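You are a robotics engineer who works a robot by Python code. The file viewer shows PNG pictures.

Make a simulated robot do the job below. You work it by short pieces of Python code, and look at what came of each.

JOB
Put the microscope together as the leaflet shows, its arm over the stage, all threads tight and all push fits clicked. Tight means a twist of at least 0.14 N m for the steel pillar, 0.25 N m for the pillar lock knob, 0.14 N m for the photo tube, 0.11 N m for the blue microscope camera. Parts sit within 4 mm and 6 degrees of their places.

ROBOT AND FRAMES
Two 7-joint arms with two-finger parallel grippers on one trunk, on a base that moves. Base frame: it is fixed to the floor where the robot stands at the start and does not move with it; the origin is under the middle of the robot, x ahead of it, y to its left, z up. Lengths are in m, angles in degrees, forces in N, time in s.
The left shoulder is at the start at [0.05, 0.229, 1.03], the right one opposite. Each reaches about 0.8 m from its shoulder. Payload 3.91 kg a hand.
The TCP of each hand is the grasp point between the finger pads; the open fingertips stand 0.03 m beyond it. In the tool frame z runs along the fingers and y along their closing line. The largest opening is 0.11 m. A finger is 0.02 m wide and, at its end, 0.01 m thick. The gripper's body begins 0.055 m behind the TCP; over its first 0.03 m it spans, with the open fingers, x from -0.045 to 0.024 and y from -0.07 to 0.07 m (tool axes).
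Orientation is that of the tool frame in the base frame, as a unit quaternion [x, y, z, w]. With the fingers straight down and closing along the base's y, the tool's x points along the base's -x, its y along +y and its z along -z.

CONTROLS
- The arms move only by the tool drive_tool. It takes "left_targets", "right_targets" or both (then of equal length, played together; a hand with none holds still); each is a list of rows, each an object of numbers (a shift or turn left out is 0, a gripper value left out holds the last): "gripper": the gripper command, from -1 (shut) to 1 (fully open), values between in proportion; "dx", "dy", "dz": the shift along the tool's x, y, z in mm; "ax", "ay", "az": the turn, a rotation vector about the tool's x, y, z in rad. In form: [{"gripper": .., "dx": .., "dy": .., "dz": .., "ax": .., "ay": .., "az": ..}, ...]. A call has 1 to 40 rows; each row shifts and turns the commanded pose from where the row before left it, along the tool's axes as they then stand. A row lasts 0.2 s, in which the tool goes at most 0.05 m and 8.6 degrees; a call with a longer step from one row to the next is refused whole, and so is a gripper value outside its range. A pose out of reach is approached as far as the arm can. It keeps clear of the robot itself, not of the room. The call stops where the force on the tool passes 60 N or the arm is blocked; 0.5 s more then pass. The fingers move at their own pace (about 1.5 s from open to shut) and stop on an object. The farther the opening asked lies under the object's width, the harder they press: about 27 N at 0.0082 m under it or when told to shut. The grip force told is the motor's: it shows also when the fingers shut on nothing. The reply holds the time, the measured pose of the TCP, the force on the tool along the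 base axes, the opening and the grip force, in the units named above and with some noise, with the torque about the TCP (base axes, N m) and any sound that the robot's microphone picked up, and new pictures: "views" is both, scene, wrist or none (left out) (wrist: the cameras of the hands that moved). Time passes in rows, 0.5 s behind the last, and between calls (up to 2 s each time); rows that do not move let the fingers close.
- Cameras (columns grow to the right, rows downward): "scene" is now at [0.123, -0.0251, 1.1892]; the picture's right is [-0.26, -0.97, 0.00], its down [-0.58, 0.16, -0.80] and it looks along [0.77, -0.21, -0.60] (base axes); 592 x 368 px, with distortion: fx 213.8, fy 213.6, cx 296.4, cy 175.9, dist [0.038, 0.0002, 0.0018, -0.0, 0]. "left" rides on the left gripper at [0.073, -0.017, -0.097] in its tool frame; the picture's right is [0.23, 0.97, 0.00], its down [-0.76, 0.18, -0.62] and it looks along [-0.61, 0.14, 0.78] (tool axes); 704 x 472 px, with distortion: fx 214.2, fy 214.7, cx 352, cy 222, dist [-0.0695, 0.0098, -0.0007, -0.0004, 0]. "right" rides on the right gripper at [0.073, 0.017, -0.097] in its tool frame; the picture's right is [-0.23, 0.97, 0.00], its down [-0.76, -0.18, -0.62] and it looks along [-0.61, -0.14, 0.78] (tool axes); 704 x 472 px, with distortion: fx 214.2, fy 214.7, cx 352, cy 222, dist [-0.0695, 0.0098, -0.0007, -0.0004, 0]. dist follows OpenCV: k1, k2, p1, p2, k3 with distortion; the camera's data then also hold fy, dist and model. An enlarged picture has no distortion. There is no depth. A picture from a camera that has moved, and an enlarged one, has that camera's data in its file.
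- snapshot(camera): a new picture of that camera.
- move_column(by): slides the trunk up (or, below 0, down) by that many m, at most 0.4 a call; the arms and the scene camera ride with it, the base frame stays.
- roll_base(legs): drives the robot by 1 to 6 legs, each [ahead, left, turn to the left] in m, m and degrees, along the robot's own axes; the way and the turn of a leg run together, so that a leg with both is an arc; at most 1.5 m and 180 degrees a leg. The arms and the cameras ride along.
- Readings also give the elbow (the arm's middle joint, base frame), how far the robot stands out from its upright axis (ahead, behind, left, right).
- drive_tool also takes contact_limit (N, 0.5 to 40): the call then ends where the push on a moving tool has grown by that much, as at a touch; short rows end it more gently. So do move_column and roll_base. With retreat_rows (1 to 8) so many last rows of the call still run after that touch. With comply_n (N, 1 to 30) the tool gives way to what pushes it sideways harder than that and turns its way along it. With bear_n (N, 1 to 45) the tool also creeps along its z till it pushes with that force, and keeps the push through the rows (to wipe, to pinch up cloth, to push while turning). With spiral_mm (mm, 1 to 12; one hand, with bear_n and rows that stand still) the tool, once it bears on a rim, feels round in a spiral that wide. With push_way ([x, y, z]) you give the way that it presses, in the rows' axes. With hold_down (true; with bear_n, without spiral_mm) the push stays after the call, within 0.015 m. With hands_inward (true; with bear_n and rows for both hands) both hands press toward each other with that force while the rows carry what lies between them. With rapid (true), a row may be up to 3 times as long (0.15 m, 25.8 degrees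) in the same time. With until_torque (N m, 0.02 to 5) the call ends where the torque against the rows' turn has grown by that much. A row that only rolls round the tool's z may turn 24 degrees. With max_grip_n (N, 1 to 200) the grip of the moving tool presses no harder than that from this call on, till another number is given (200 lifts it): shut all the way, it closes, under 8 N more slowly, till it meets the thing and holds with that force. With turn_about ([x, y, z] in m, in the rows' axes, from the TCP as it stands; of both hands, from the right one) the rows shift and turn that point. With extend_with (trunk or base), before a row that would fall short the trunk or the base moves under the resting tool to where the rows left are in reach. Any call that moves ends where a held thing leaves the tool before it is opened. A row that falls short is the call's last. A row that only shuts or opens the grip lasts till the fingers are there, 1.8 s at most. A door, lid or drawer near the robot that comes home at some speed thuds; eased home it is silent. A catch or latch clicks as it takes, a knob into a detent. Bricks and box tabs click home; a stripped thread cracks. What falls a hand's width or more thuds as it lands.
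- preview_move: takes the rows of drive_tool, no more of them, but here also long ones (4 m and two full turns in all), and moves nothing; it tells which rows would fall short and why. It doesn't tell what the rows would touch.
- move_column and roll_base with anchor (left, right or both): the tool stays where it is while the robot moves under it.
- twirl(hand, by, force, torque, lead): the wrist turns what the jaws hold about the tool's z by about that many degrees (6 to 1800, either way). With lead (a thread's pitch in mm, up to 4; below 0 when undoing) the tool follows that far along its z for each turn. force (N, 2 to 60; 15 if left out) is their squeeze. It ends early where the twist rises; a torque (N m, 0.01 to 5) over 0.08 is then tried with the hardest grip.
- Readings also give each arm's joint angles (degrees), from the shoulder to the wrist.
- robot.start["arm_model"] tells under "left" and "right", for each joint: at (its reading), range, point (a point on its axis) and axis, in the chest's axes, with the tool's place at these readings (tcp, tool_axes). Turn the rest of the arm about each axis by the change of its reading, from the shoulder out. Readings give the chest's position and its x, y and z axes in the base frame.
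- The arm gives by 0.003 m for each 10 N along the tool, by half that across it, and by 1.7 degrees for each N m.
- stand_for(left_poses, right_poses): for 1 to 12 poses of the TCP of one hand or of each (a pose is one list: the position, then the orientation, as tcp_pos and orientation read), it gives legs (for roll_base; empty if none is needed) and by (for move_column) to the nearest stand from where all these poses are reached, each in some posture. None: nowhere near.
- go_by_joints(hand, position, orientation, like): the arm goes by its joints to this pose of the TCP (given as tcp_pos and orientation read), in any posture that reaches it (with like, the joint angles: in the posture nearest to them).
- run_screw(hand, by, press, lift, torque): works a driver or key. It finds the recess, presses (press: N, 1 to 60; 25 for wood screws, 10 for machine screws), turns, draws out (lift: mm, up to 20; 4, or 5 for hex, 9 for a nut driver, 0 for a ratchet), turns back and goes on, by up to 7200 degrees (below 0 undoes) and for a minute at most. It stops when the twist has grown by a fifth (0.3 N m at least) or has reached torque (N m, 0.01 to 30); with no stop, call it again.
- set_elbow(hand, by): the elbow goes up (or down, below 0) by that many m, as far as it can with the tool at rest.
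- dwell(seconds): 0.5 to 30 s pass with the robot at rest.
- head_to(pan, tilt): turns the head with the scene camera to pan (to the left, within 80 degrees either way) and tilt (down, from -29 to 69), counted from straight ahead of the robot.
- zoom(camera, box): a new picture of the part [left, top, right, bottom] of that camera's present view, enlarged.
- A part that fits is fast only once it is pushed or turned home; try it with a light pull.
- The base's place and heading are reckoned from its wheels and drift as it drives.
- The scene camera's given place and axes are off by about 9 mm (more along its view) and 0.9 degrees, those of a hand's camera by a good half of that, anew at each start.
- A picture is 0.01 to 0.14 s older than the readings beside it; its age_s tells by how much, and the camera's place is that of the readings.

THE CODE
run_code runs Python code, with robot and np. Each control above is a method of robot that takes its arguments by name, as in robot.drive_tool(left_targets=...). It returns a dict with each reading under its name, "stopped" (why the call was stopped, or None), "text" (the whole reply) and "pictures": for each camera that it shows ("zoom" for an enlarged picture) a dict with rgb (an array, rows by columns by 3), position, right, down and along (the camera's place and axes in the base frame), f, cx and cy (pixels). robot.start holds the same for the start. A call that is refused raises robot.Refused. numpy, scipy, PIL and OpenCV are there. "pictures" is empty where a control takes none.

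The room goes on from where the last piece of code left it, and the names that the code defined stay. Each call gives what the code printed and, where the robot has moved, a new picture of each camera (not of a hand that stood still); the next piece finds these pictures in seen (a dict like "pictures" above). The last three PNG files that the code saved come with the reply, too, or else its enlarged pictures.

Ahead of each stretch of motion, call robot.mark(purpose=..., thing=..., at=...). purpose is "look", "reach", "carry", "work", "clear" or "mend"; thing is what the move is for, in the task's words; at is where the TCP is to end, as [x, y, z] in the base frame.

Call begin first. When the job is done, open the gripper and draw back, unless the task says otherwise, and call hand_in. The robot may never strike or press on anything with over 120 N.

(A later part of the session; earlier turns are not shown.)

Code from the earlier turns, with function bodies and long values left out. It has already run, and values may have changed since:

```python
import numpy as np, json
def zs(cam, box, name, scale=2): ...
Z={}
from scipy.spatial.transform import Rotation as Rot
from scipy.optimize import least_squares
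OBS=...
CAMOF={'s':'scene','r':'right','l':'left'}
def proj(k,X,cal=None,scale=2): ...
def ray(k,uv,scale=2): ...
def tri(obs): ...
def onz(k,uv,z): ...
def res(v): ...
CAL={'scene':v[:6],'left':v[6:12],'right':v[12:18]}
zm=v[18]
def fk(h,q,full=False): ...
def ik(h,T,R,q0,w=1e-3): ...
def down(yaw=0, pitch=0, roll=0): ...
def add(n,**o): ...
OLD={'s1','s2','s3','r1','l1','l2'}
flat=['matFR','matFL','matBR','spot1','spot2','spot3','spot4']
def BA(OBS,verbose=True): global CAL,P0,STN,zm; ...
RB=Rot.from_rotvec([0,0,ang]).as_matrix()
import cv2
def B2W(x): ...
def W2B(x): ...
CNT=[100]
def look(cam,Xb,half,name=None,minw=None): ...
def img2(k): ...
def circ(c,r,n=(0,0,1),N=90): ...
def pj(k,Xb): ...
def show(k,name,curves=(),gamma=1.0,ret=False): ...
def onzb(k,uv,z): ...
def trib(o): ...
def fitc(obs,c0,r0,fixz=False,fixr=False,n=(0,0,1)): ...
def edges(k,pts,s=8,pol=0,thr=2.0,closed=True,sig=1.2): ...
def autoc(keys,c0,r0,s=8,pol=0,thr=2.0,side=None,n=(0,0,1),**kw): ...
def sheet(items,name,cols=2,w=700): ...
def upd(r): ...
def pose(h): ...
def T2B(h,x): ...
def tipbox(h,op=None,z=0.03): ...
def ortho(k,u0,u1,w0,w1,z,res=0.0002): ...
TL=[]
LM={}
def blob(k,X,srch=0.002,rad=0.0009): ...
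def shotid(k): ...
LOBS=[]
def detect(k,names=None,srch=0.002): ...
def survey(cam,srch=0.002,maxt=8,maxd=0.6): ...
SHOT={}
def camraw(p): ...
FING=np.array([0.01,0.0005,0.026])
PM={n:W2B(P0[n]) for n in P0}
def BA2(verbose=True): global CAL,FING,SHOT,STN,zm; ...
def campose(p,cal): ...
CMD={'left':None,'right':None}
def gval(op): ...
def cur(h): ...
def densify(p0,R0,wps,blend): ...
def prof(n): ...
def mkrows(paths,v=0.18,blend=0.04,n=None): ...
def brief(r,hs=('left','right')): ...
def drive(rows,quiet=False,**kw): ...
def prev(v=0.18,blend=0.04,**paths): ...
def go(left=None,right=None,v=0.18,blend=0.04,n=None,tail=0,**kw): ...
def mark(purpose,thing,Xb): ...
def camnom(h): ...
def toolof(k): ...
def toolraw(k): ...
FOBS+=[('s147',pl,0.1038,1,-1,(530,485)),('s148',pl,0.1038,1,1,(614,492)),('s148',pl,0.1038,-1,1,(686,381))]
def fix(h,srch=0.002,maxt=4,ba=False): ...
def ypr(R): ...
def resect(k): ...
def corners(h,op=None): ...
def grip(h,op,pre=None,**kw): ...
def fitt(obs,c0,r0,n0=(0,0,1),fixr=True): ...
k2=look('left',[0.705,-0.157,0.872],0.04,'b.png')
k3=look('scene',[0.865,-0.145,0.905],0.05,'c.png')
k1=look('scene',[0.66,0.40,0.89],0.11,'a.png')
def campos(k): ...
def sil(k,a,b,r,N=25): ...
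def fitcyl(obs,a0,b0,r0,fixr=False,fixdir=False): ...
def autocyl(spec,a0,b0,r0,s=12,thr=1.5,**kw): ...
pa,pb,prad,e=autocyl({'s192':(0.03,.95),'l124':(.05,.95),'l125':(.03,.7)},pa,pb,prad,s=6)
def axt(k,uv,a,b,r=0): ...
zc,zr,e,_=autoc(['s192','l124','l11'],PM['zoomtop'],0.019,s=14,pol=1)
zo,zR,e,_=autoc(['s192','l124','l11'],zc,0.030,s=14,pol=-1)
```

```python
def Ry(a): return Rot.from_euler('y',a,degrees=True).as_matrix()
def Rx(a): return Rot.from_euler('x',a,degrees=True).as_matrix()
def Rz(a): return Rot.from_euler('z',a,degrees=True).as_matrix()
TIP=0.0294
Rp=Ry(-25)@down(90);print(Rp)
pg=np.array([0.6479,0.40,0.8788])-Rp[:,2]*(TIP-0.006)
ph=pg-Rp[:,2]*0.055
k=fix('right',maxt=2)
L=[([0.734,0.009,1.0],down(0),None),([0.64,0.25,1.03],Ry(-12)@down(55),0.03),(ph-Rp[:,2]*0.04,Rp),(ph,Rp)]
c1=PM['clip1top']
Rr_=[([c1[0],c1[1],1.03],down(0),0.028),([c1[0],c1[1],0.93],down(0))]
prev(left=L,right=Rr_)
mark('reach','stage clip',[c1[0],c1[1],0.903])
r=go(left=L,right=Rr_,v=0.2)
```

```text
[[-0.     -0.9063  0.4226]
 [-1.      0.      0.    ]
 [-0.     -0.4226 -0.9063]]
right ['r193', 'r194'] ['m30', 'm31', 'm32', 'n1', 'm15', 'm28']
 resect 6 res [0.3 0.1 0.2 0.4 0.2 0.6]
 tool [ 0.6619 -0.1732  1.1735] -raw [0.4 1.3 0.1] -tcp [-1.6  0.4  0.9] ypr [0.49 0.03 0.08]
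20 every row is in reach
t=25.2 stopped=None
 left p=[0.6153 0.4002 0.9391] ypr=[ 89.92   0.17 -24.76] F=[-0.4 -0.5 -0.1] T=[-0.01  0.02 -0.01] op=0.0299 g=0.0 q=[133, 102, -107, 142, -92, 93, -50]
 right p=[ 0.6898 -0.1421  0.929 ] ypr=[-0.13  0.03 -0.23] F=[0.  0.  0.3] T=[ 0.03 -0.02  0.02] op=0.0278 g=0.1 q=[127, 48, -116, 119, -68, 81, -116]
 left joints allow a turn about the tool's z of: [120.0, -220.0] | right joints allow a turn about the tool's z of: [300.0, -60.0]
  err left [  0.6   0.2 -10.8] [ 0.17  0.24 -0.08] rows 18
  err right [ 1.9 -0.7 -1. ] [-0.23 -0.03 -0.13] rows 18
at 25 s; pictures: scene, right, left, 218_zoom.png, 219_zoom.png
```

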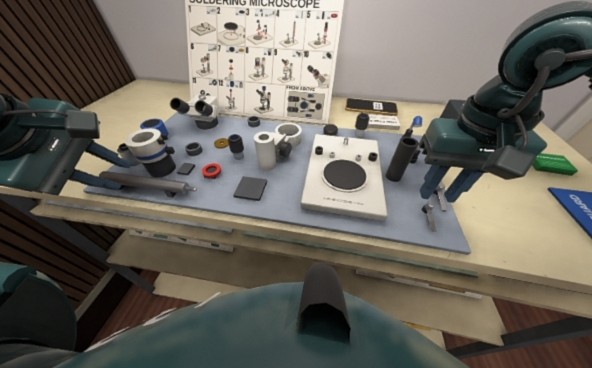

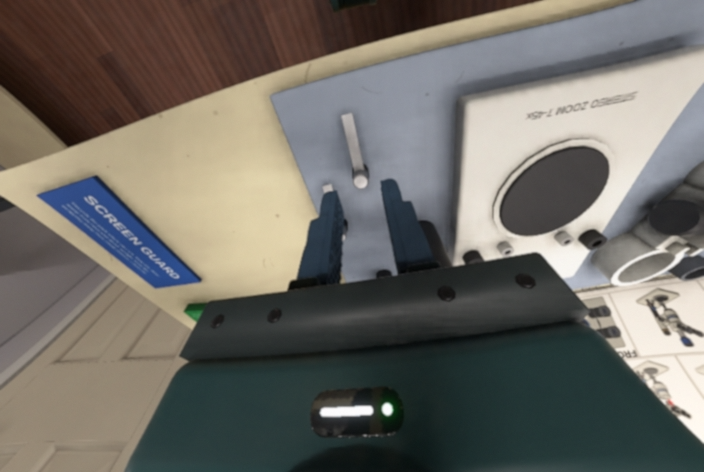

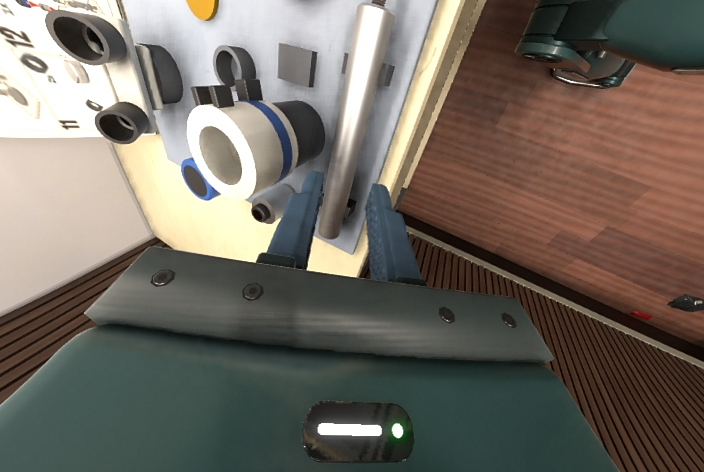

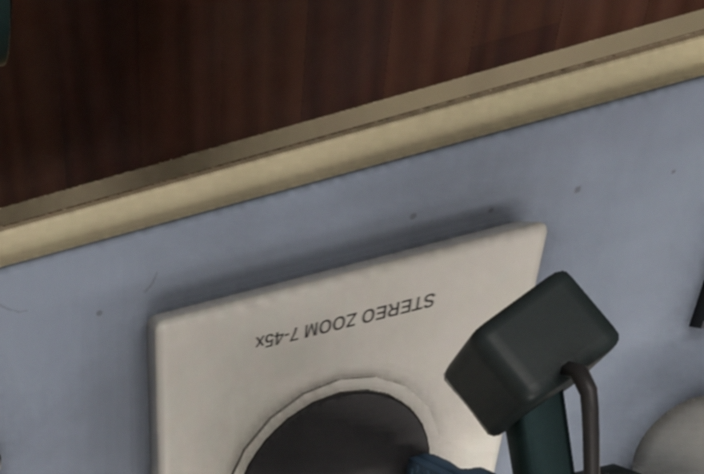

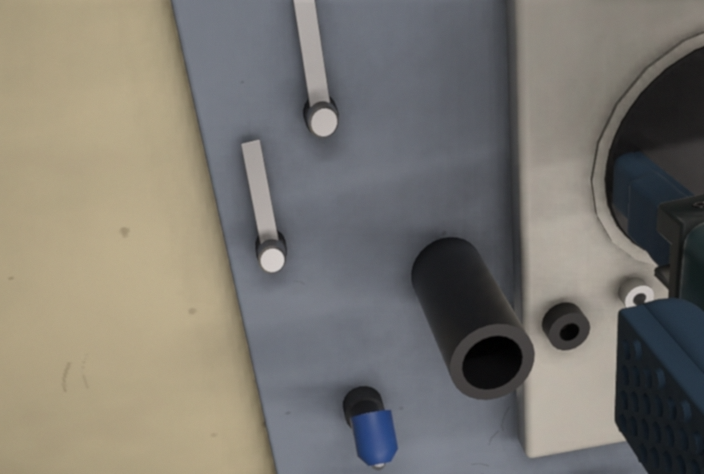

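```python
kl=survey('left',srch=0.004,maxt=6)
kr=survey('right',srch=0.003,maxt=6)
BA2()
kc=look('right',PM['clip1top']+[-0.015,0,-0.005],0.035,'a.png')
kf=look('right',T2B('right',[0,0,0.02]),0.02)
CMD['right']=toolof(kc);print(CMD['right'][0],ypr(CMD['right'][1]))
show(kf,'b.png',[corners('right')],gamma=.7);print(kc,kf,pj(kf,corners('right')))
```

```text
left ['l195'] []
right ['r196', 'r197', 'r198', 'r199'] []
scene [  7.802    0.9031 -12.5741  13.0782   1.8711   0.6699] +- [0.6 1.6 1.5 1.5 1.4 1.1]
left [ 4.4258  0.814   4.435  -1.687  -3.5256  5.382 ] +- [0.2 1.3 1.7 1.  1.  0.9]
right [-6.1219 -2.2727 -2.3959  0.397  -1.6648  5.7913] +- [0.2 1.3 1.7 1.2 1.2 0.9]
zm 0.8616 0.0021 finger [0.0096 0.0004 0.0275] [0.0001 0.0002 0.0021] cost 61.0 228 shot rms [0.3963 0.3511 0.3011 0.3461 0.555  0.3826]
outliers [('F', 's109', np.float64(3.8))]
[ 0.6878 -0.1438  0.9285] [ 0.02 -0.05 -0.11]
r200 r201 [[243.2762 243.2803]
 [359.8163 603.7317]
 [918.1965  99.5165]
 [985.5313 480.9591]]
at 25 s; pictures: a.png, b.png
```

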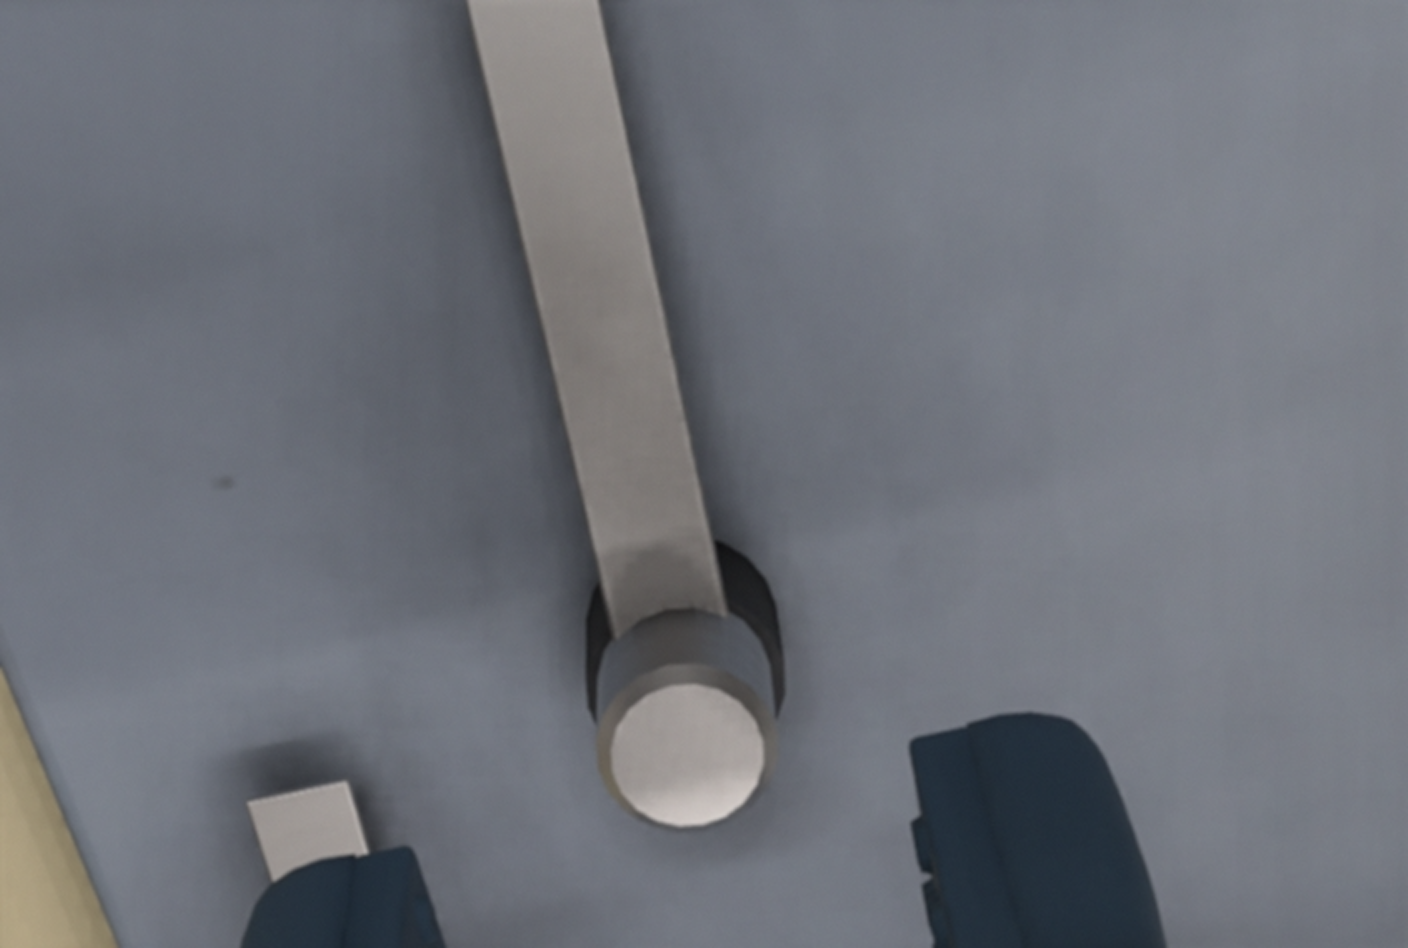

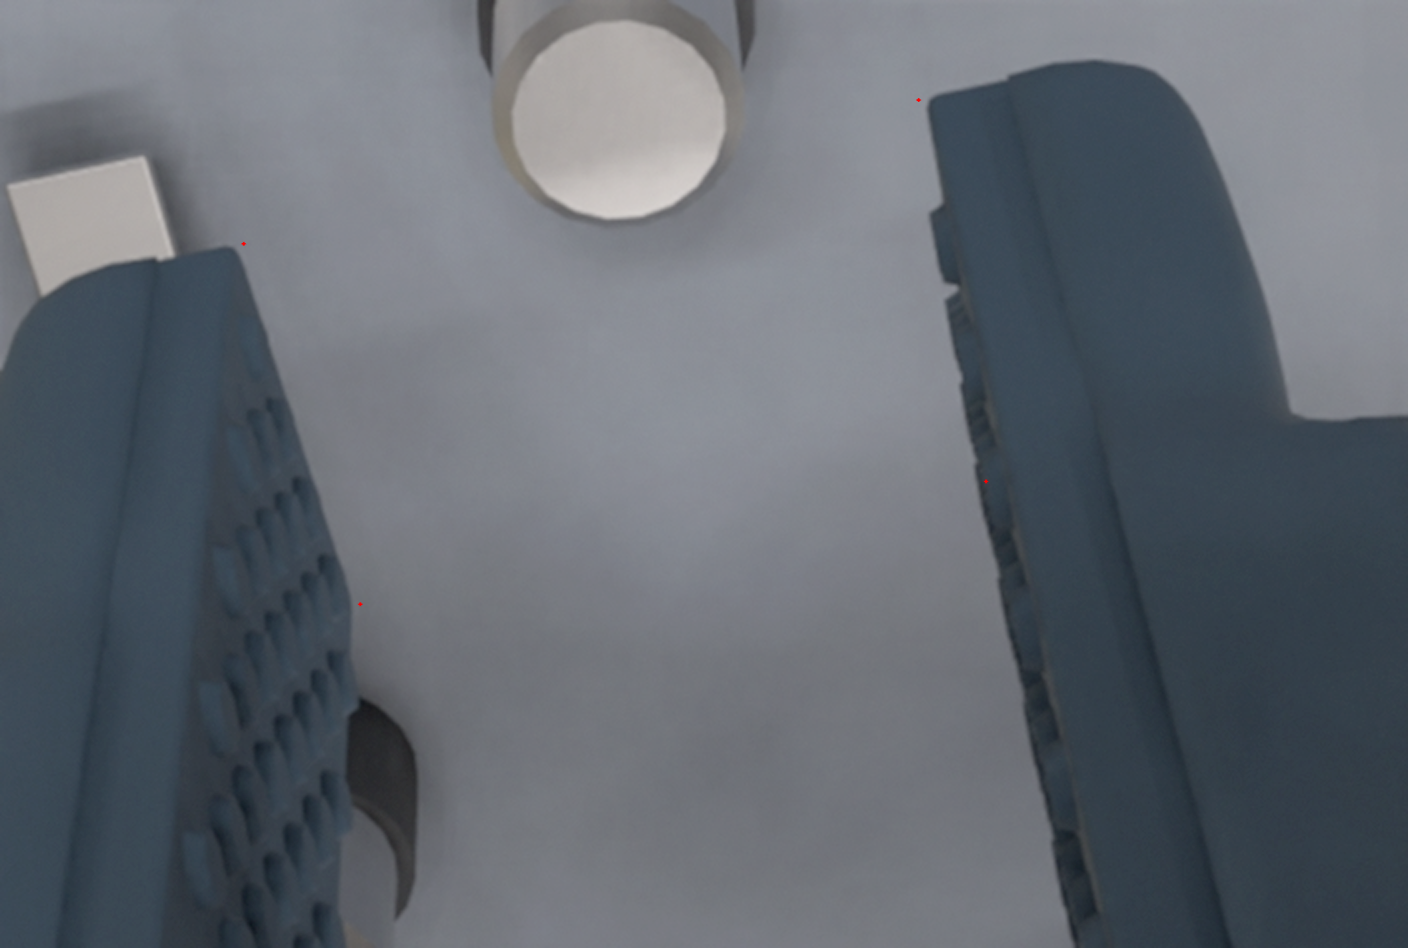

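```python
A=np.array([v for n,v in LM.items()])
def showlm(k):
    im=img2(k)
    for n,v in LM.items():
        q=pj(k,v)
        if np.all(np.abs(q)<3000): cv2.circle(im,(int(q[0]),int(q[1])),14,(255,0,0),2);cv2.putText(im,n,(int(q[0])+14,int(q[1])),0,1,(255,0,0),2)
    return im
sheet([showlm(k) for k in ('l195','r196','r197','r198','r199','r200')],'a.png')
print(LM['m28'],pj('r200',LM['m28']),blob('r200',LM['m28'],0.003),len(LOBS))
```

```text
[ 0.671  -0.1698  0.8616] [258.5955 503.9959] [224.0965 481.9216] 76
at 25 s; pictures: a.png
```

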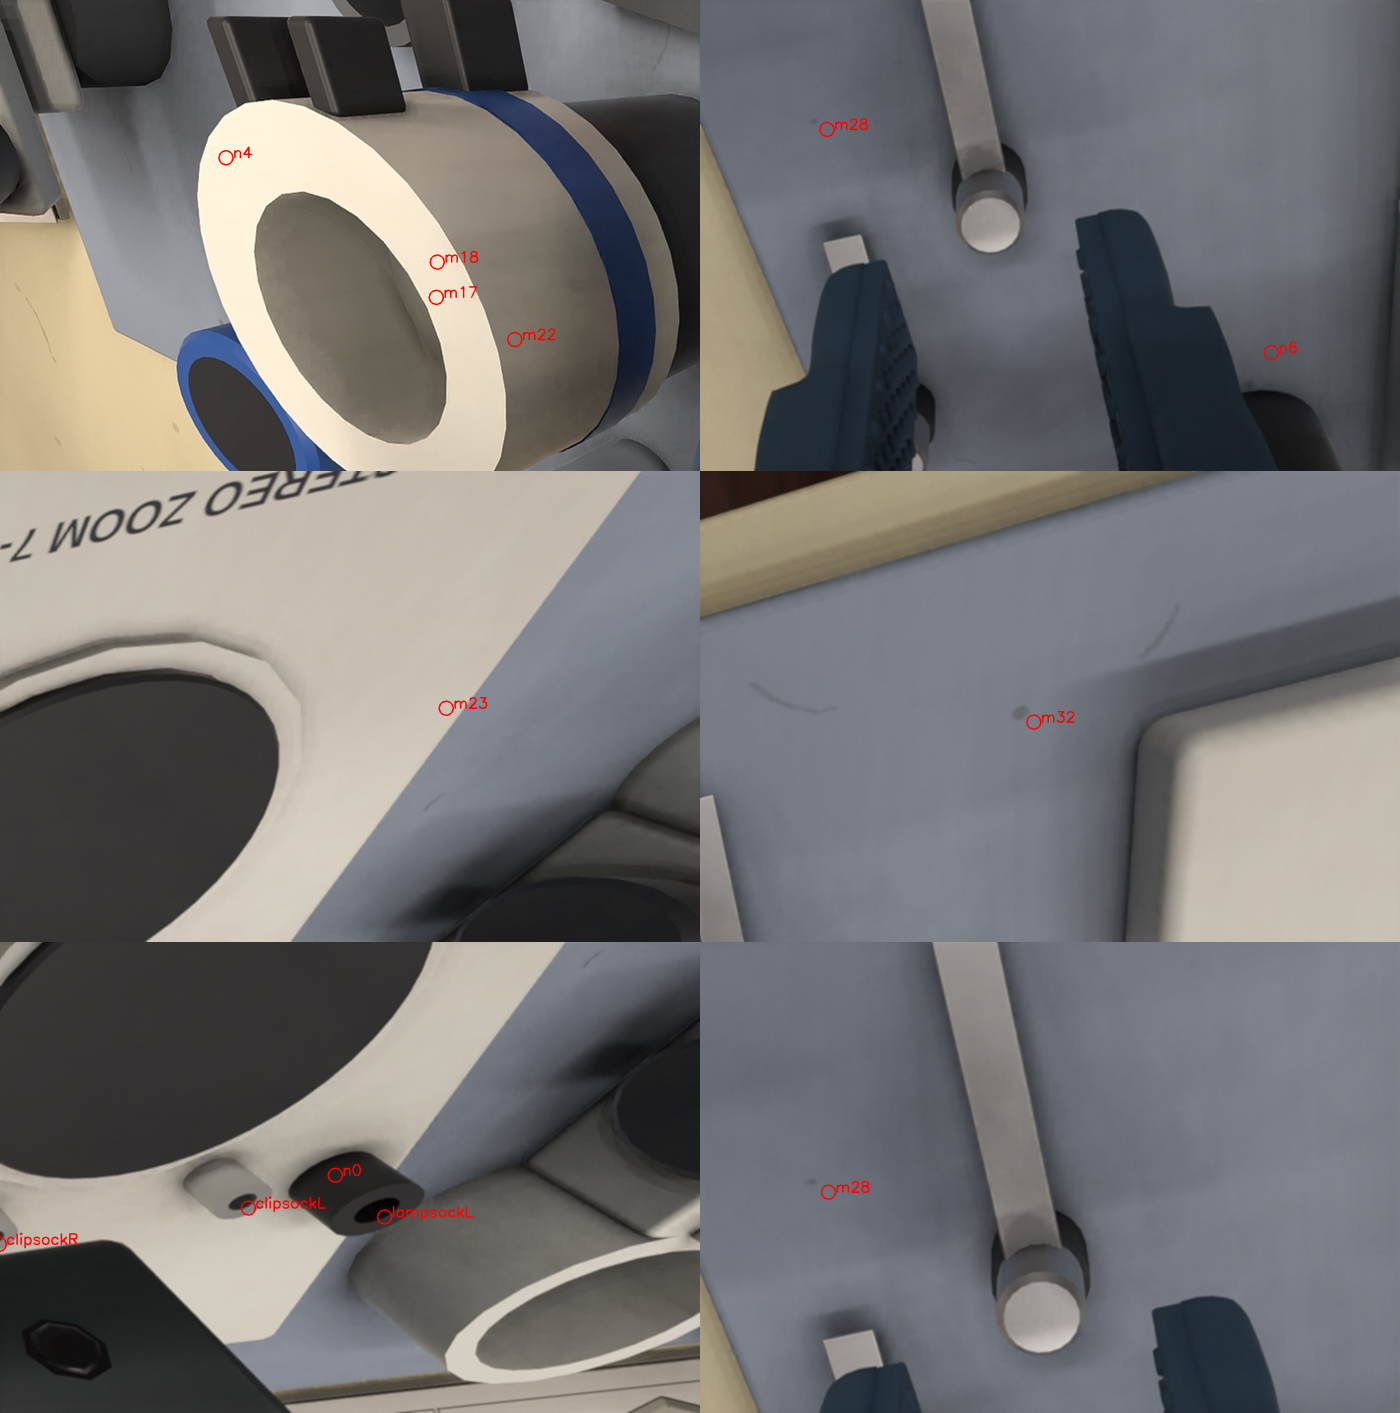

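```python
SGT=0.001
def BA2(verbose=True):
    global CAL,zm,FING,SHOT,STN
    rows=[(n,k,uv,1.0) for n,k,uv in LOBS]+[('_'+n,k,uv,3.0 if k in OLD else 2.0) for n in OBS if len(OBS[n])>1 for k,uv in OBS[n].items()]
    names=sorted({r[0] for r in rows});ni={n:i for i,n in enumerate(names)}
    shots=sorted({shotid(r[1]) for r in rows}|{shotid(f[0]) for f in FOBS});si={s:i for i,s in enumerate(shots)}
    allk=[r[1] for r in rows]+[f[0] for f in FOBS];nr=len(rows)
    ci=np.array(['slr'.index(k[0]) for k in allk]);S=np.array([si[shotid(k)] for k in allk])
    O=np.array([camraw(Z[k])[0] for k in allk])@RB;Rr=np.array([RB.T@camraw(Z[k])[1] for k in allk])
    F=np.array([[Z[k]['f'],Z[k]['cx'],Z[k]['cy']] for k in allk]);UV=np.array([r[2] for r in rows]+[f[5] for f in FOBS],float)
    own=np.array([False]*nr+[f[0][0]!='s' and np.linalg.norm(W2B(Z[f[0]]['position'])-f[1][0])<0.13 for f in FOBS])
    SG=np.array([r[3]*max(1.0,Z[r[1]]['f']/800) for r in rows]+[3.0 if o else 8.0 for o in own[nr:]]);I=np.array([ni[r[0]] for r in rows]);old=np.array([k in OLD for k in allk])
    fl=np.array([ni[n] for n in names if n[0] in 'mn' or n[1:] in flat])
    X0=np.array([PM.get(n[1:],None) if n[0]=='_' and n[1:] in PM else (trib(OBS[n[1:]])[0] if n[0]=='_' else LM[n]) for n in names])
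    ns=len(shots);FP=np.array([f[1][0] for f in FOBS]);FR=np.array([f[1][1] for f in FOBS]);FO=np.array([[f[2],f[3],f[4]] for f in FOBS])
    def res(v):
        cal=v[:18].reshape(3,6);sh=v[25:25+6*ns].reshape(-1,6);X=v[25+6*ns:].reshape(-1,3)
        t=np.stack([FO[:,1]*v[22],FO[:,2]*(FO[:,0]/2+v[23]),np.full(len(FO),v[24])],1)
        P=np.r_[X[I],FP+np.einsum('nij,nj->ni',FR,t)]
        P[old]=P[old]@Rot.from_rotvec([0,0,v[21]]).as_matrix().T+[v[19],v[20],0]
        c=cal[ci]+sh[S]*np.where(own,0.0,1.0)[:,None]
        q=np.einsum('nji,nj->ni',Rr,P-O)-c[:,:3];q=Rot.from_rotvec(-c[:,3:]).apply(q)
        uv=(q[:,:2]/q[:,2:]*F[:,:1]+F[:,1:]+.5)*2-.5
        return np.r_[((uv-UV)/SG[:,None]).ravel(),(X[fl,2]-v[18])/0.0001,(cal/np.array([[1],[.6],[.6]])/np.array([.006]*3+[.009]*3)).ravel(),v[19:22]/.01,(v[22]-.01)/.001,(v[23]-.0005)/.001,(v[24]-.0276)/.0002,(sh/np.array([SGT]*3+[.001]*3)).ravel()]
    v0=np.r_[CAL['scene'],CAL['left'],CAL['right'],zm,STN,FING,np.concatenate([SHOT.get(s,np.zeros(6)) for s in shots]),X0.ravel()]
    s=least_squares(res,v0,x_scale=0.001,loss='soft_l1',f_scale=2,max_nfev=30);v=s.x
    CAL={'scene':v[:6],'left':v[6:12],'right':v[12:18]};zm=v[18];STN=v[19:22];FING=v[22:25]
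    SHOT.update(dict(zip(shots,v[25:25+6*ns].reshape(-1,6))))
    for n,x in zip(names,v[25+6*ns:].reshape(-1,3)):
        if n[0]=='_':
            PM[n[1:]]=x
            if n[1:] in LM: LM[n[1:]]=x
        else: LM[n]=x
    for n in LM:
        if n[0] in 'mn': LM[n][2]=zm
    sd=np.sqrt(np.diag(np.linalg.inv(s.jac.T@s.jac)));e=np.linalg.norm(s.fun[:2*len(allk)].reshape(-1,2),axis=1)
    if verbose:
        for i,c in enumerate(CAL): print(c,CAL[c]*1000,'+-',np.round(sd[6*i:6*i+6]*1000,1))
        print('zm',round(zm,4),round(sd[18],4),'finger',FING,'cost',round(s.cost,1),len(allk),'shot rms',np.array(list(SHOT.values())).std(0)*1000)
        print('outliers',[(rows[i][0] if i<nr else 'F',allk[i],round(float(e[i]),1)) for i in np.where(e>3)[0]])
def resect(k):
    sid=shotid(k);L=[(LM[n],kk,uv) for n,kk,uv in LOBS if shotid(kk)==sid]+[(PM[n],kk,uv) for n in OBS if n in PM for kk,uv in OBS[n].items() if shotid(kk)==sid]
    if not L: print(' NO LANDMARKS');return
    def f(v):
        SHOT[sid]=v
        return np.r_[np.concatenate([(pj(kk,X)-uv)/max(1.2,Z[kk]['f']/600) for X,kk,uv in L]),v/np.array([SGT]*3+[.001]*3)]
    s=least_squares(f,np.zeros(6),x_scale=1e-3,loss='soft_l1',f_scale=2);SHOT[sid]=s.x
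    print(' resect',len(L),'res',np.round(np.linalg.norm(s.fun[:-6].reshape(-1,2),axis=1),1))
def centre(k,c0,r0,s=14,pol=1):
    c,r_,e,o=autoc([k],c0,r0,s=s,pol=pol,thr=1,fixz=True);return tuple(pj(k,c)),r_,e,len(o[k])
for k in('r196','r198','r200'): print(detect(k,['m28','m32'],srch=0.005))
resect('r200')
del LM['n6']
LM['n7b']=onzb('r196',(2*(1248-700),2*384),zm)
for n,r0 in(('clipsockL',.0028),('lampsockL',.0043)):
    a=centre('r199',LM[n],r0);print(a);OBS[n]['r199']=a[0]
for n,r0,k in(('clipsockL',.0028,'l185'),('lampsockL',.0043,'l185'),('clipsockR',.0028,'l186'),('lampsockR',.0043,'l186'),('clipsockL',.0028,'s103'),('lampsockL',.0043,'s103'),('clipsockR',.0028,'s103'),('lampsockR',.0043,'s103')):
    a=centre(k,LM[n],r0,s=20 if k[0]=='l' else 8);print(n,k,a);OBS[n][k]=a[0]
OBS['clip1top'].update(r200=(688,754),s189=(517,317),l190=(589,318))
OBS['clip2top'].update(l190=(575,873))
OBS['clip2tip'].update(r200=(299,791),l190=(455,310),s189=(722,414))
FOBS+=[('r201',toolraw('r201'),0.0278,1,-1,(235,246)),('r201',toolraw('r201'),0.0278,1,1,(927,99)),('r201',toolraw('r201'),0.0278,-1,-1,(352,603))]
BA2()
CMD['right']=toolof('r200');print(CMD['right'][0],ypr(CMD['right'][1]))
for n in ('clip1top','clip2top','clip1tip','clip2tip','clipsockL','clipsockR','lampsockL','lampsockR'): print(n,PM[n])
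```

```text
['m28']
['m32']
[]
 resect 2 res [0.  0.2]
((np.float64(487.64395129437935), np.float64(522.7655071416053)), np.float64(0.0027605210148952367), np.float64(0.012567398772636108), 90)
((np.float64(757.1011582668568), np.float64(540.2335858591863)), np.float64(0.00422817612810587), np.float64(0.021226664033069508), 90)
clipsockL l185 ((np.float64(709.5802657660424), np.float64(425.13121915072065)), np.float64(0.002884602768876743), np.float64(0.009194095059073598), 90)
lampsockL l185 ((np.float64(1132.7864089109385), np.float64(603.7082483689909)), np.float64(0.004356828808397488), np.float64(0.010756901785486574), 90)
clipsockR l186 ((np.float64(870.9256364308557), np.float64(474.9094272856389)), np.float64(0.002882219607665817), np.float64(0.009106976357835698), 90)
lampsockR l186 ((np.float64(362.1857605471989), np.float64(510.57461361585615)), np.float64(0.004368902057372619), np.float64(0.011948888411800994), 90)
clipsockL s103 ((np.float64(439.3508827699371), np.float64(152.5088328330525)), np.float64(0.002773007678712079), np.float64(0.019166716229655337), 90)
lampsockL s103 ((np.float64(258.37829424261963), np.float64(90.90884724187032)), np.float64(0.004246096920837725), np.float64(0.01509088187429775), 90)
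clipsockR s103 ((np.float64(797.4666764024272), np.float64(193.86670246923956)), np.float64(0.0027784220072203983), np.float64(0.017099260784923805), 90)
lampsockR s103 ((np.float64(993.8533205144251), np.float64(174.39516505863202)), np.float64(0.004274465469903164), np.float64(0.014033617274936482), 90)
scene [  7.8168   0.9475 -13.5906  13.1035   1.8802   0.228 ] +- [0.8 0.8 0.8 1.5 1.4 1. ]
left [ 4.4397  0.8987  3.4313 -1.9103 -3.4248  5.2064] +- [0.2 0.2 0.3 1.1 1.  0.8]
right [-6.0599 -2.137  -3.5629  0.6013 -2.3644  5.0428] +- [0.2 0.3 0.4 1.5 1.2 0.8]
zm 0.862 0.0005 finger [0.0096 0.0008 0.0276] cost 48.7 250 shot rms [0.6055 0.5834 0.388  0.2151 0.2495 0.3287]
outliers []
[ 0.6895 -0.1422  0.929 ] [ 0.01 -0.03 -0.09]
clip1top [ 0.687  -0.1413  0.884 ]
clip2top [ 0.737  -0.1715  0.884 ]
clip1tip [ 0.6423 -0.1409  0.868 ]
clip2tip [ 0.6923 -0.1712  0.8671]
clipsockL [0.7865 0.0362 0.8922]
clipsockR [ 0.7864 -0.0198  0.8921]
lampsockL [0.7946 0.0662 0.8943]
lampsockR [ 0.7941 -0.0498  0.8943]
at 25 s; pictures: none, as the robot has not moved
```

```python
def fix(h,srch=0.004,maxt=3,ba=False):
    ks=survey(h,srch=srch,maxt=maxt,maxd=0.5)
    if not ks:
        CNT[0]+=1;k=h[0]+str(CNT[0]);Z[k]=robot.zoom(camera=h,box=[250,100,450,234])['pictures']['zoom'];ks=[k]
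    k=ks[0];resect(k)
    if ba: BA2()
    return setcmd(k)
def setcmd(k):
    h=CAMOF[k[0]];a=toolof(k);print(' tool',a[0],'-raw',np.round((a[0]-toolraw(k)[0])*1000,1),'-tcp',np.round((a[0]-pose(h)[0])*1000,1),'ypr',ypr(a[1]))
    CMD[h]=a;return k
def intool(k,X): p,R=toolof(k);return (np.asarray(X)-p)@R
def fromtool(k,x): p,R=toolof(k);return p+np.asarray(x)@R.T
c1=PM['clip1top'];tg=c1+[0,0,TIP-0.0095]
r=go(right=[(tg+[0,0,0.012],down(-0.3),0.022),(tg,None)],v=0.06,blend=0.005)
k=fix('right',maxt=2)
kc=look('right',c1,0.02)
a=autoc([kc],c1,0.005,s=25,pol=-1,fixz=True);print(a[:3],intool(kc,a[0]))
show(kc,'a.png',[corners('right'),circ(c1,0.005)],gamma=.8)
```

```text
t=26.2 stopped=None
 right p=[ 0.6863 -0.1421  0.9041] ypr=[-0.13  0.03 -0.23] F=[-0.1  0.2  0.4] T=[-0.03  0.    0.  ] op=0.0216 g=0.1 q=[124, 48, -118, 121, -71, 78, -114]
 right joints allow a turn about the tool's z of: [290.0, -60.0]
  err right [-0.7 -0.8  0.2] [-0.23 -0.03  0.17] rows 3
right ['r202', 'r203'] ['m28', 'm32']
 resect 2 res [0.7 0.7]
 tool [ 0.6861 -0.1413  0.9047] -raw [0.4 0.3 1.3] -tcp [-0.2  0.8  0.6] ypr [ 0.01 -0.08 -0.15]
(array([ 0.6871, -0.1414,  0.884 ]), np.float64(0.005059184902974329), np.float64(0.06844209648170754)) [-0.001  -0.      0.0207]
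at 26 s; pictures: scene, right, a.png
```

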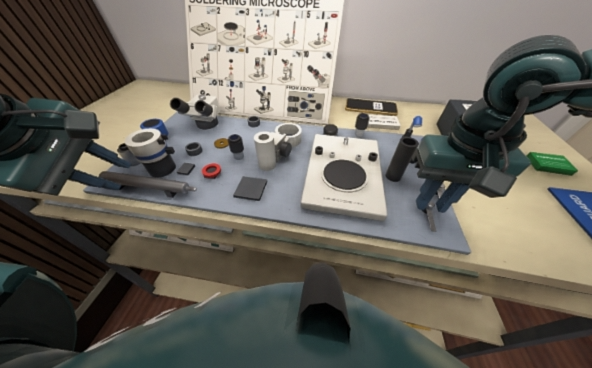

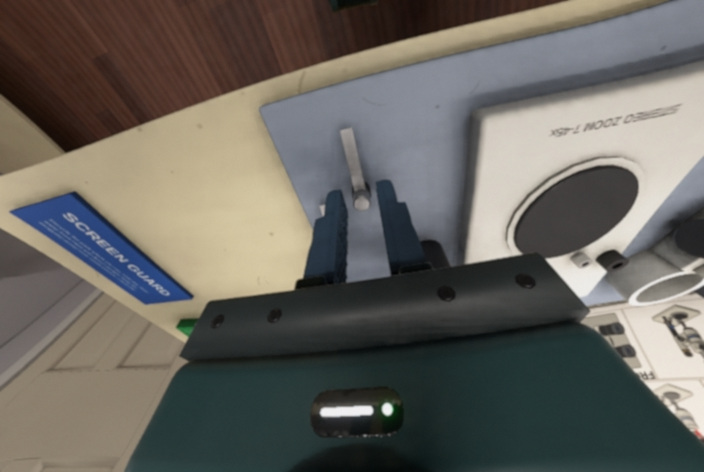

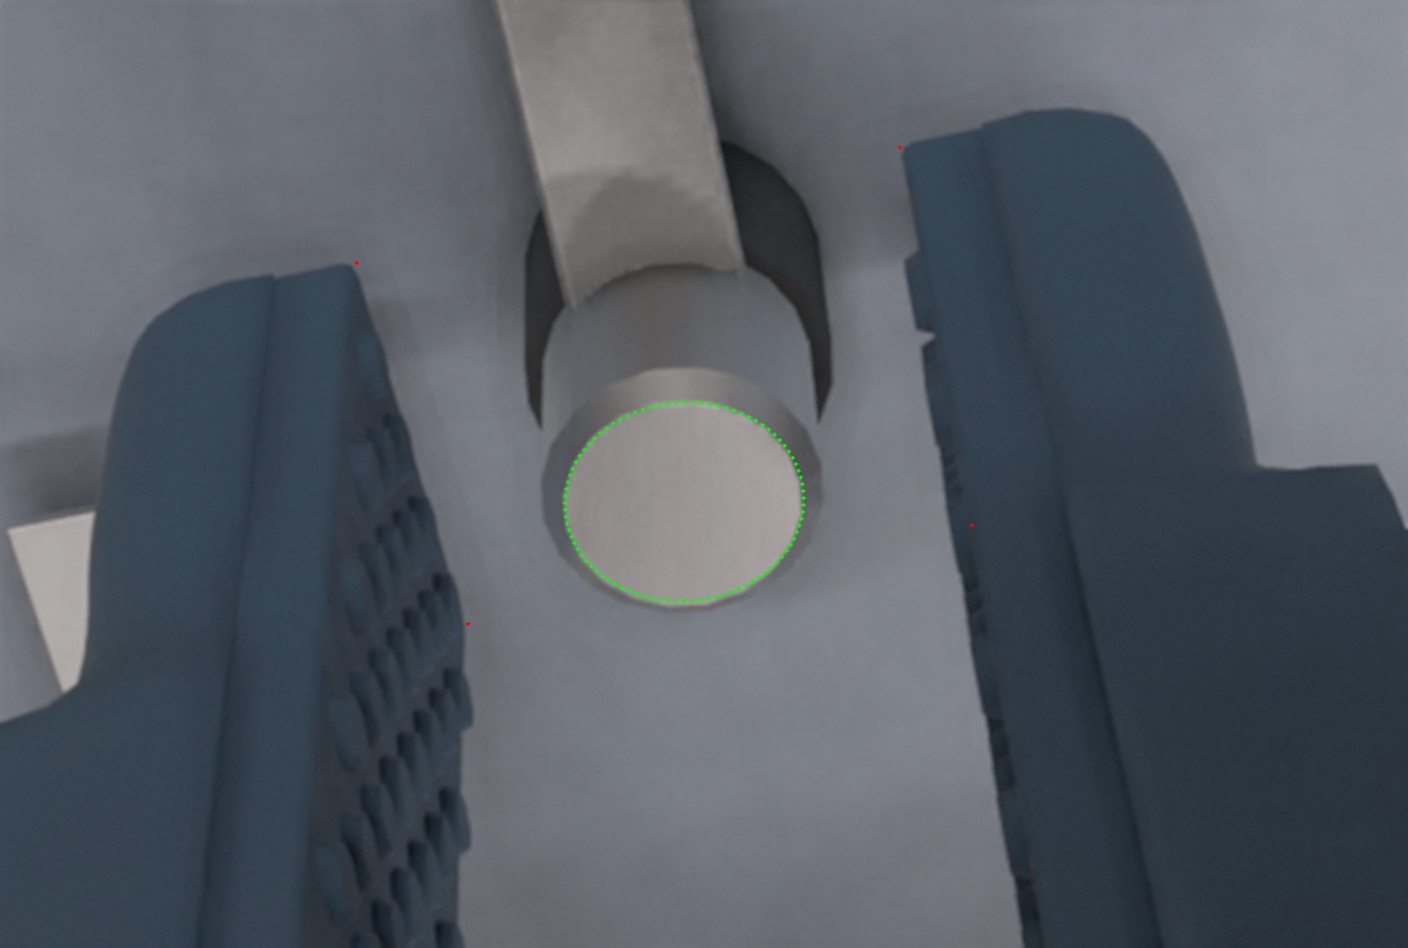

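```python
p0=cur('right')[0].copy()
r=grip('right',0.0,pre=(p0+[0.0007,0,-0.0005],cur('right')[1]))
p0=cur('right')[0].copy()
S=PM['clipsockL']
mark('carry','stage clip',S+[0,0,0.033])
r=go(right=[(p0+[0,0,0.016],None)],v=0.05,contact_limit=15)
if not r['stopped']:
    CMD['right']=(p0+[0,0,0.016],down(-0.2))
    r=go(right=[([p0[0],p0[1],0.955],None),([0.70,-0.05,0.965],None),([S[0]-0.001,S[1],0.96],down(-0.2)),([S[0]-0.001,S[1],0.941],None)],v=0.16,blend=0.03)
    k=fix('right',maxt=3)
    kc=look('right',S+[0,0,0.008],0.022,'a.png');ks=look('scene',S+[0,0,0.008],0.02,'b.png');print(kc,ks)
```

```text
t=26.8 stopped=None
 right p=[ 0.6867 -0.143   0.9033] ypr=[-0.49 -0.1  -0.13] F=[ 1.   0.4 -0.6] T=[ 0.05 -0.03 -0.01] op=0.0106 g=26.9 q=[124, 48, -118, 121, -71, 78, -114]
 right joints allow a turn about the tool's z of: [290.0, -60.0]
t=27.9 stopped=None
 right p=[ 0.6872 -0.1422  0.9196] ypr=[-0.49 -0.08 -0.24] F=[0.3 1.2 0.9] T=[0. 0. 0.] op=0.0106 g=27.0 q=[126, 48, -116, 120, -69, 80, -114]
 right joints allow a turn about the tool's z of: [300.0, -60.0]
  err right [ 0.4 -0.9 -0.6] [-0.09  0.01 -0.5 ] rows 2
t=30.5 stopped=None
 right p=[0.7858 0.0366 0.9403] ypr=[-0.49 -0.08 -0.24] F=[-0.4  0.1  0.3] T=[0.04 0.03 0.02] op=0.0106 g=26.6 q=[118, 10, -111, 80, -60, 81, -116]
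 right joints allow a turn about the tool's z of: [310.0, -60.0]
  err right [ 0.3  0.4 -0.7] [-0.24  0.08 -0.29] rows 11
right ['r205', 'r206', 'r207'] ['m0', 'n5', 'm1', 'm15', 'm23']
 resect 5 res [0.7 0.3 0.2 0.4 0.4]
 tool [0.7858 0.0373 0.9403] -raw [1.3 0.6 0. ] -tcp [-0.   0.7  0. ] ypr [-0.51 -0.11 -0.21]
r208 s209
at 31 s; pictures: scene, right, a.png, b.png
```

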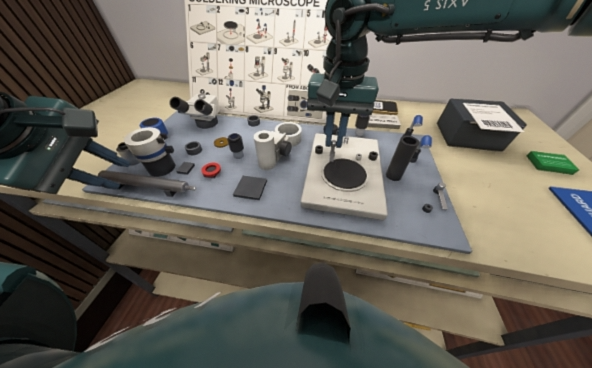

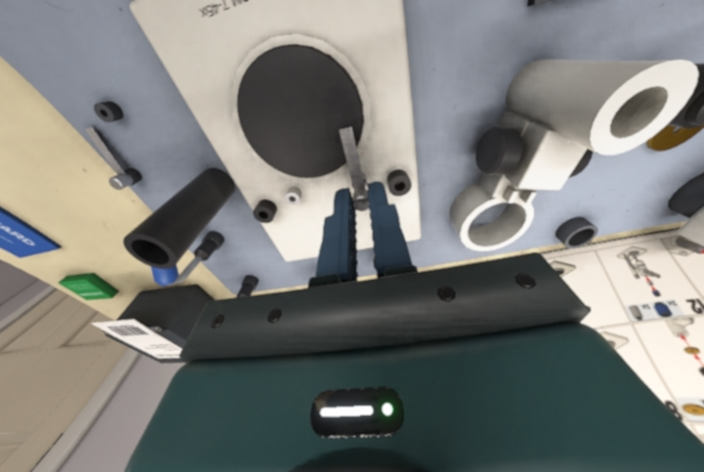

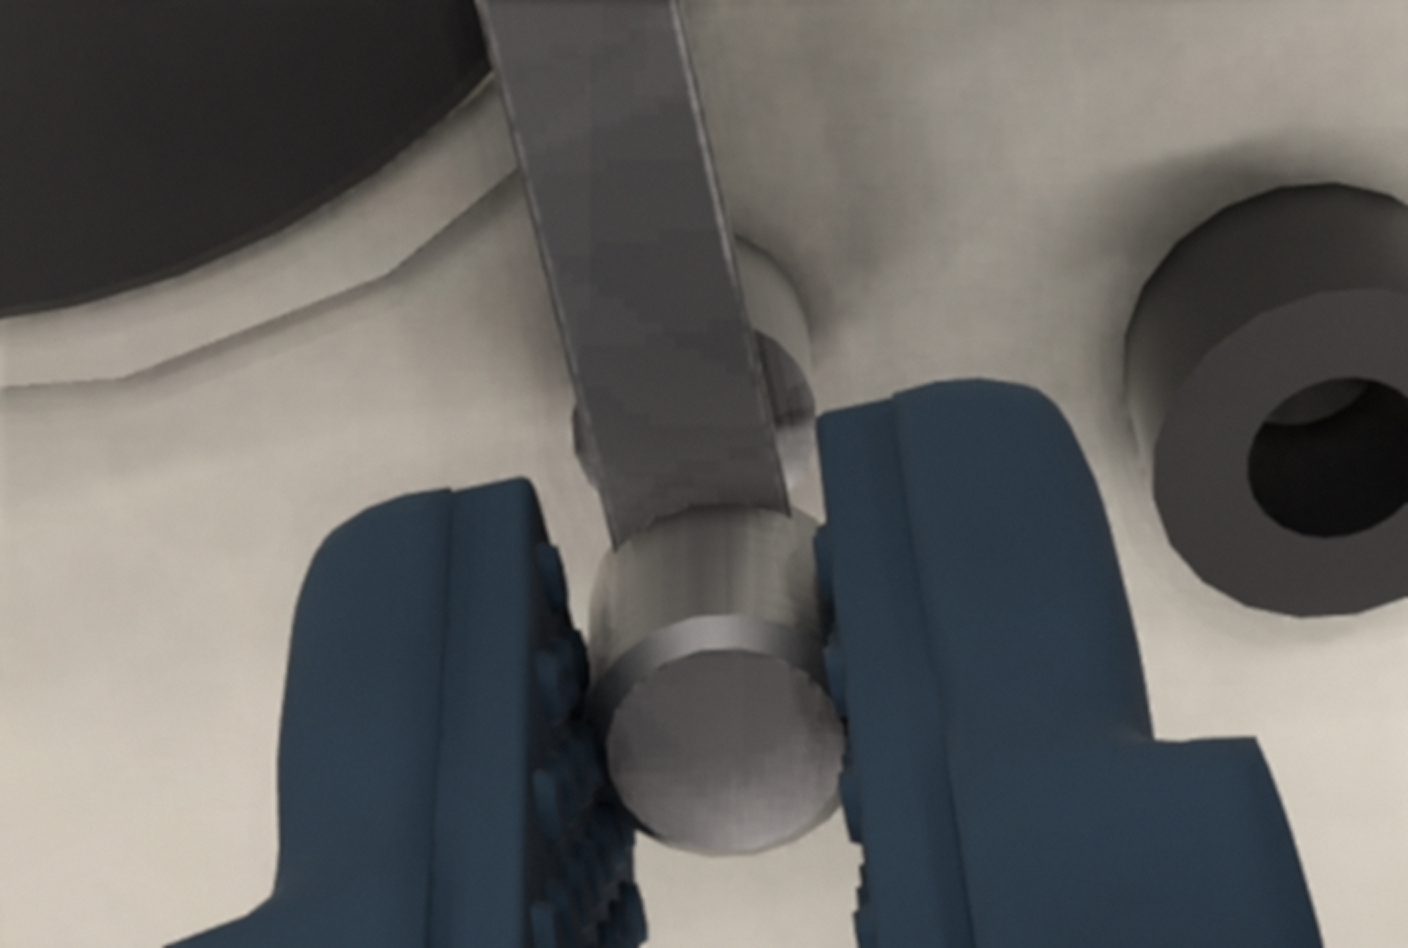

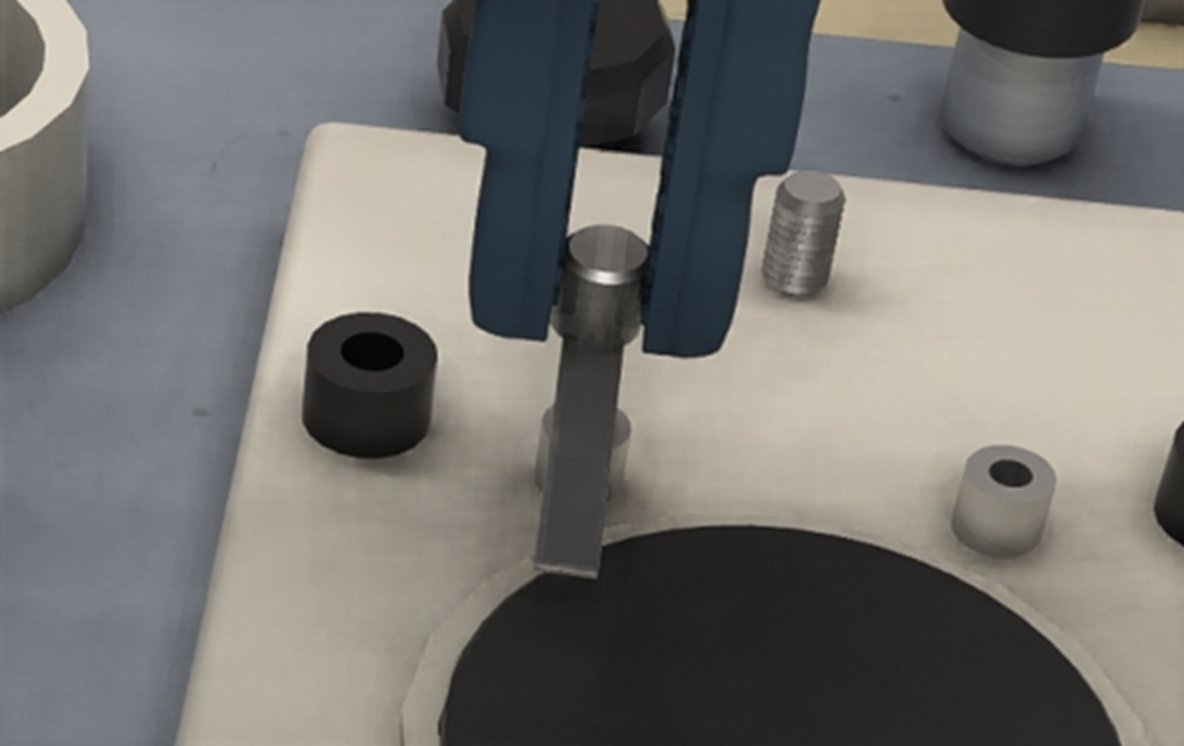

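```python
SR={'clipsockL':.0028,'clipsockR':.0028,'lampsockL':.0043,'lampsockR':.0043}
def socks(cam,names,k=None,s=18):
    if k is None:
        X=np.array([PM[n] for n in names]);k=look(cam,(X.max(0)+X.min(0))/2,np.ptp(X,axis=0).max()/2+0.012)
    for n in names:
        try:
            a=centre(k,PM[n],SR[n],s=s)
            ok=abs(a[1]-SR[n])<0.00025 and a[2]<0.06 and a[3]>70
            print(' ',n,k,np.round(np.array(a[0])-pj(k,PM[n]),1),round(a[1],5),round(a[2],3),a[3],ok)
            if ok: OBS[n][k]=a[0]
        except Exception as ex: print(n,'fail',ex)
    return k
k1=socks('right',['clipsockR','lampsockR']);k2=socks('right',['lampsockL']);socks('scene',['lampsockL','clipsockR'],k=ks,s=8)
resect(kc);setcmd(kc);resect(ks)
c0=fromtool(kc,[-0.0003,0,0.0202])
c,r_,e=fitc({kc:[(608,745),(725,650),(846,745),(725,852),(640,680),(810,678)],ks:[(568,252),(607,227),(646,255),(607,278)]},c0,0.005,fixr=True);print(c,e,intool(kc,c))
print(fitc({kc:[(608,745),(725,650),(846,745),(725,852),(640,680),(810,678)]},c0,0.005,fixr=True,fixz=True))
print('leaf tip',onzb(ks,(567,571),c[2]-0.0165),PM['clipsockL'])
add('studtop',s209=(810,188))
```

```text
clipsockR r210 [ 7.3 -3.2] 0.00284 0.006 90 True
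  lampsockR r210 [11.7 -2.3] 0.00431 0.012 90 True
  lampsockL r211 [ 0.6 -2.9] 0.00432 0.011 90 True
  lampsockL s209 [-0.7  2.9] 0.00429 0.014 90 True
  clipsockR s209 [-1.  2.] 0.00281 0.016 90 True
 resect 8 res [0.8 0.1 1.2 1.4 0.9 2.6 0.8 1.2]
 tool [0.7858 0.0372 0.9406] -raw [1.3 0.4 0.2] -tcp [-0.   0.5  0.3] ypr [-0.5  -0.16 -0.21]
 resect 14 res [0.2 0.1 0.2 0.2 0.  0.3 0.3 0.2 0.2 0.  0.1 0.2 0.8 0.6]
[0.787  0.0369 0.9198] 0.17467898679971736 [-0.0013 -0.0002  0.0208]
(array([0.7867, 0.0369, 0.9204]), np.float64(0.005000015491527483), np.float64(0.06457267092544057))
leaf tip [0.7427 0.0372 0.9033] [0.7865 0.0362 0.8922]
at 31 s; pictures: 254_zoom.png, 256_zoom.png
```

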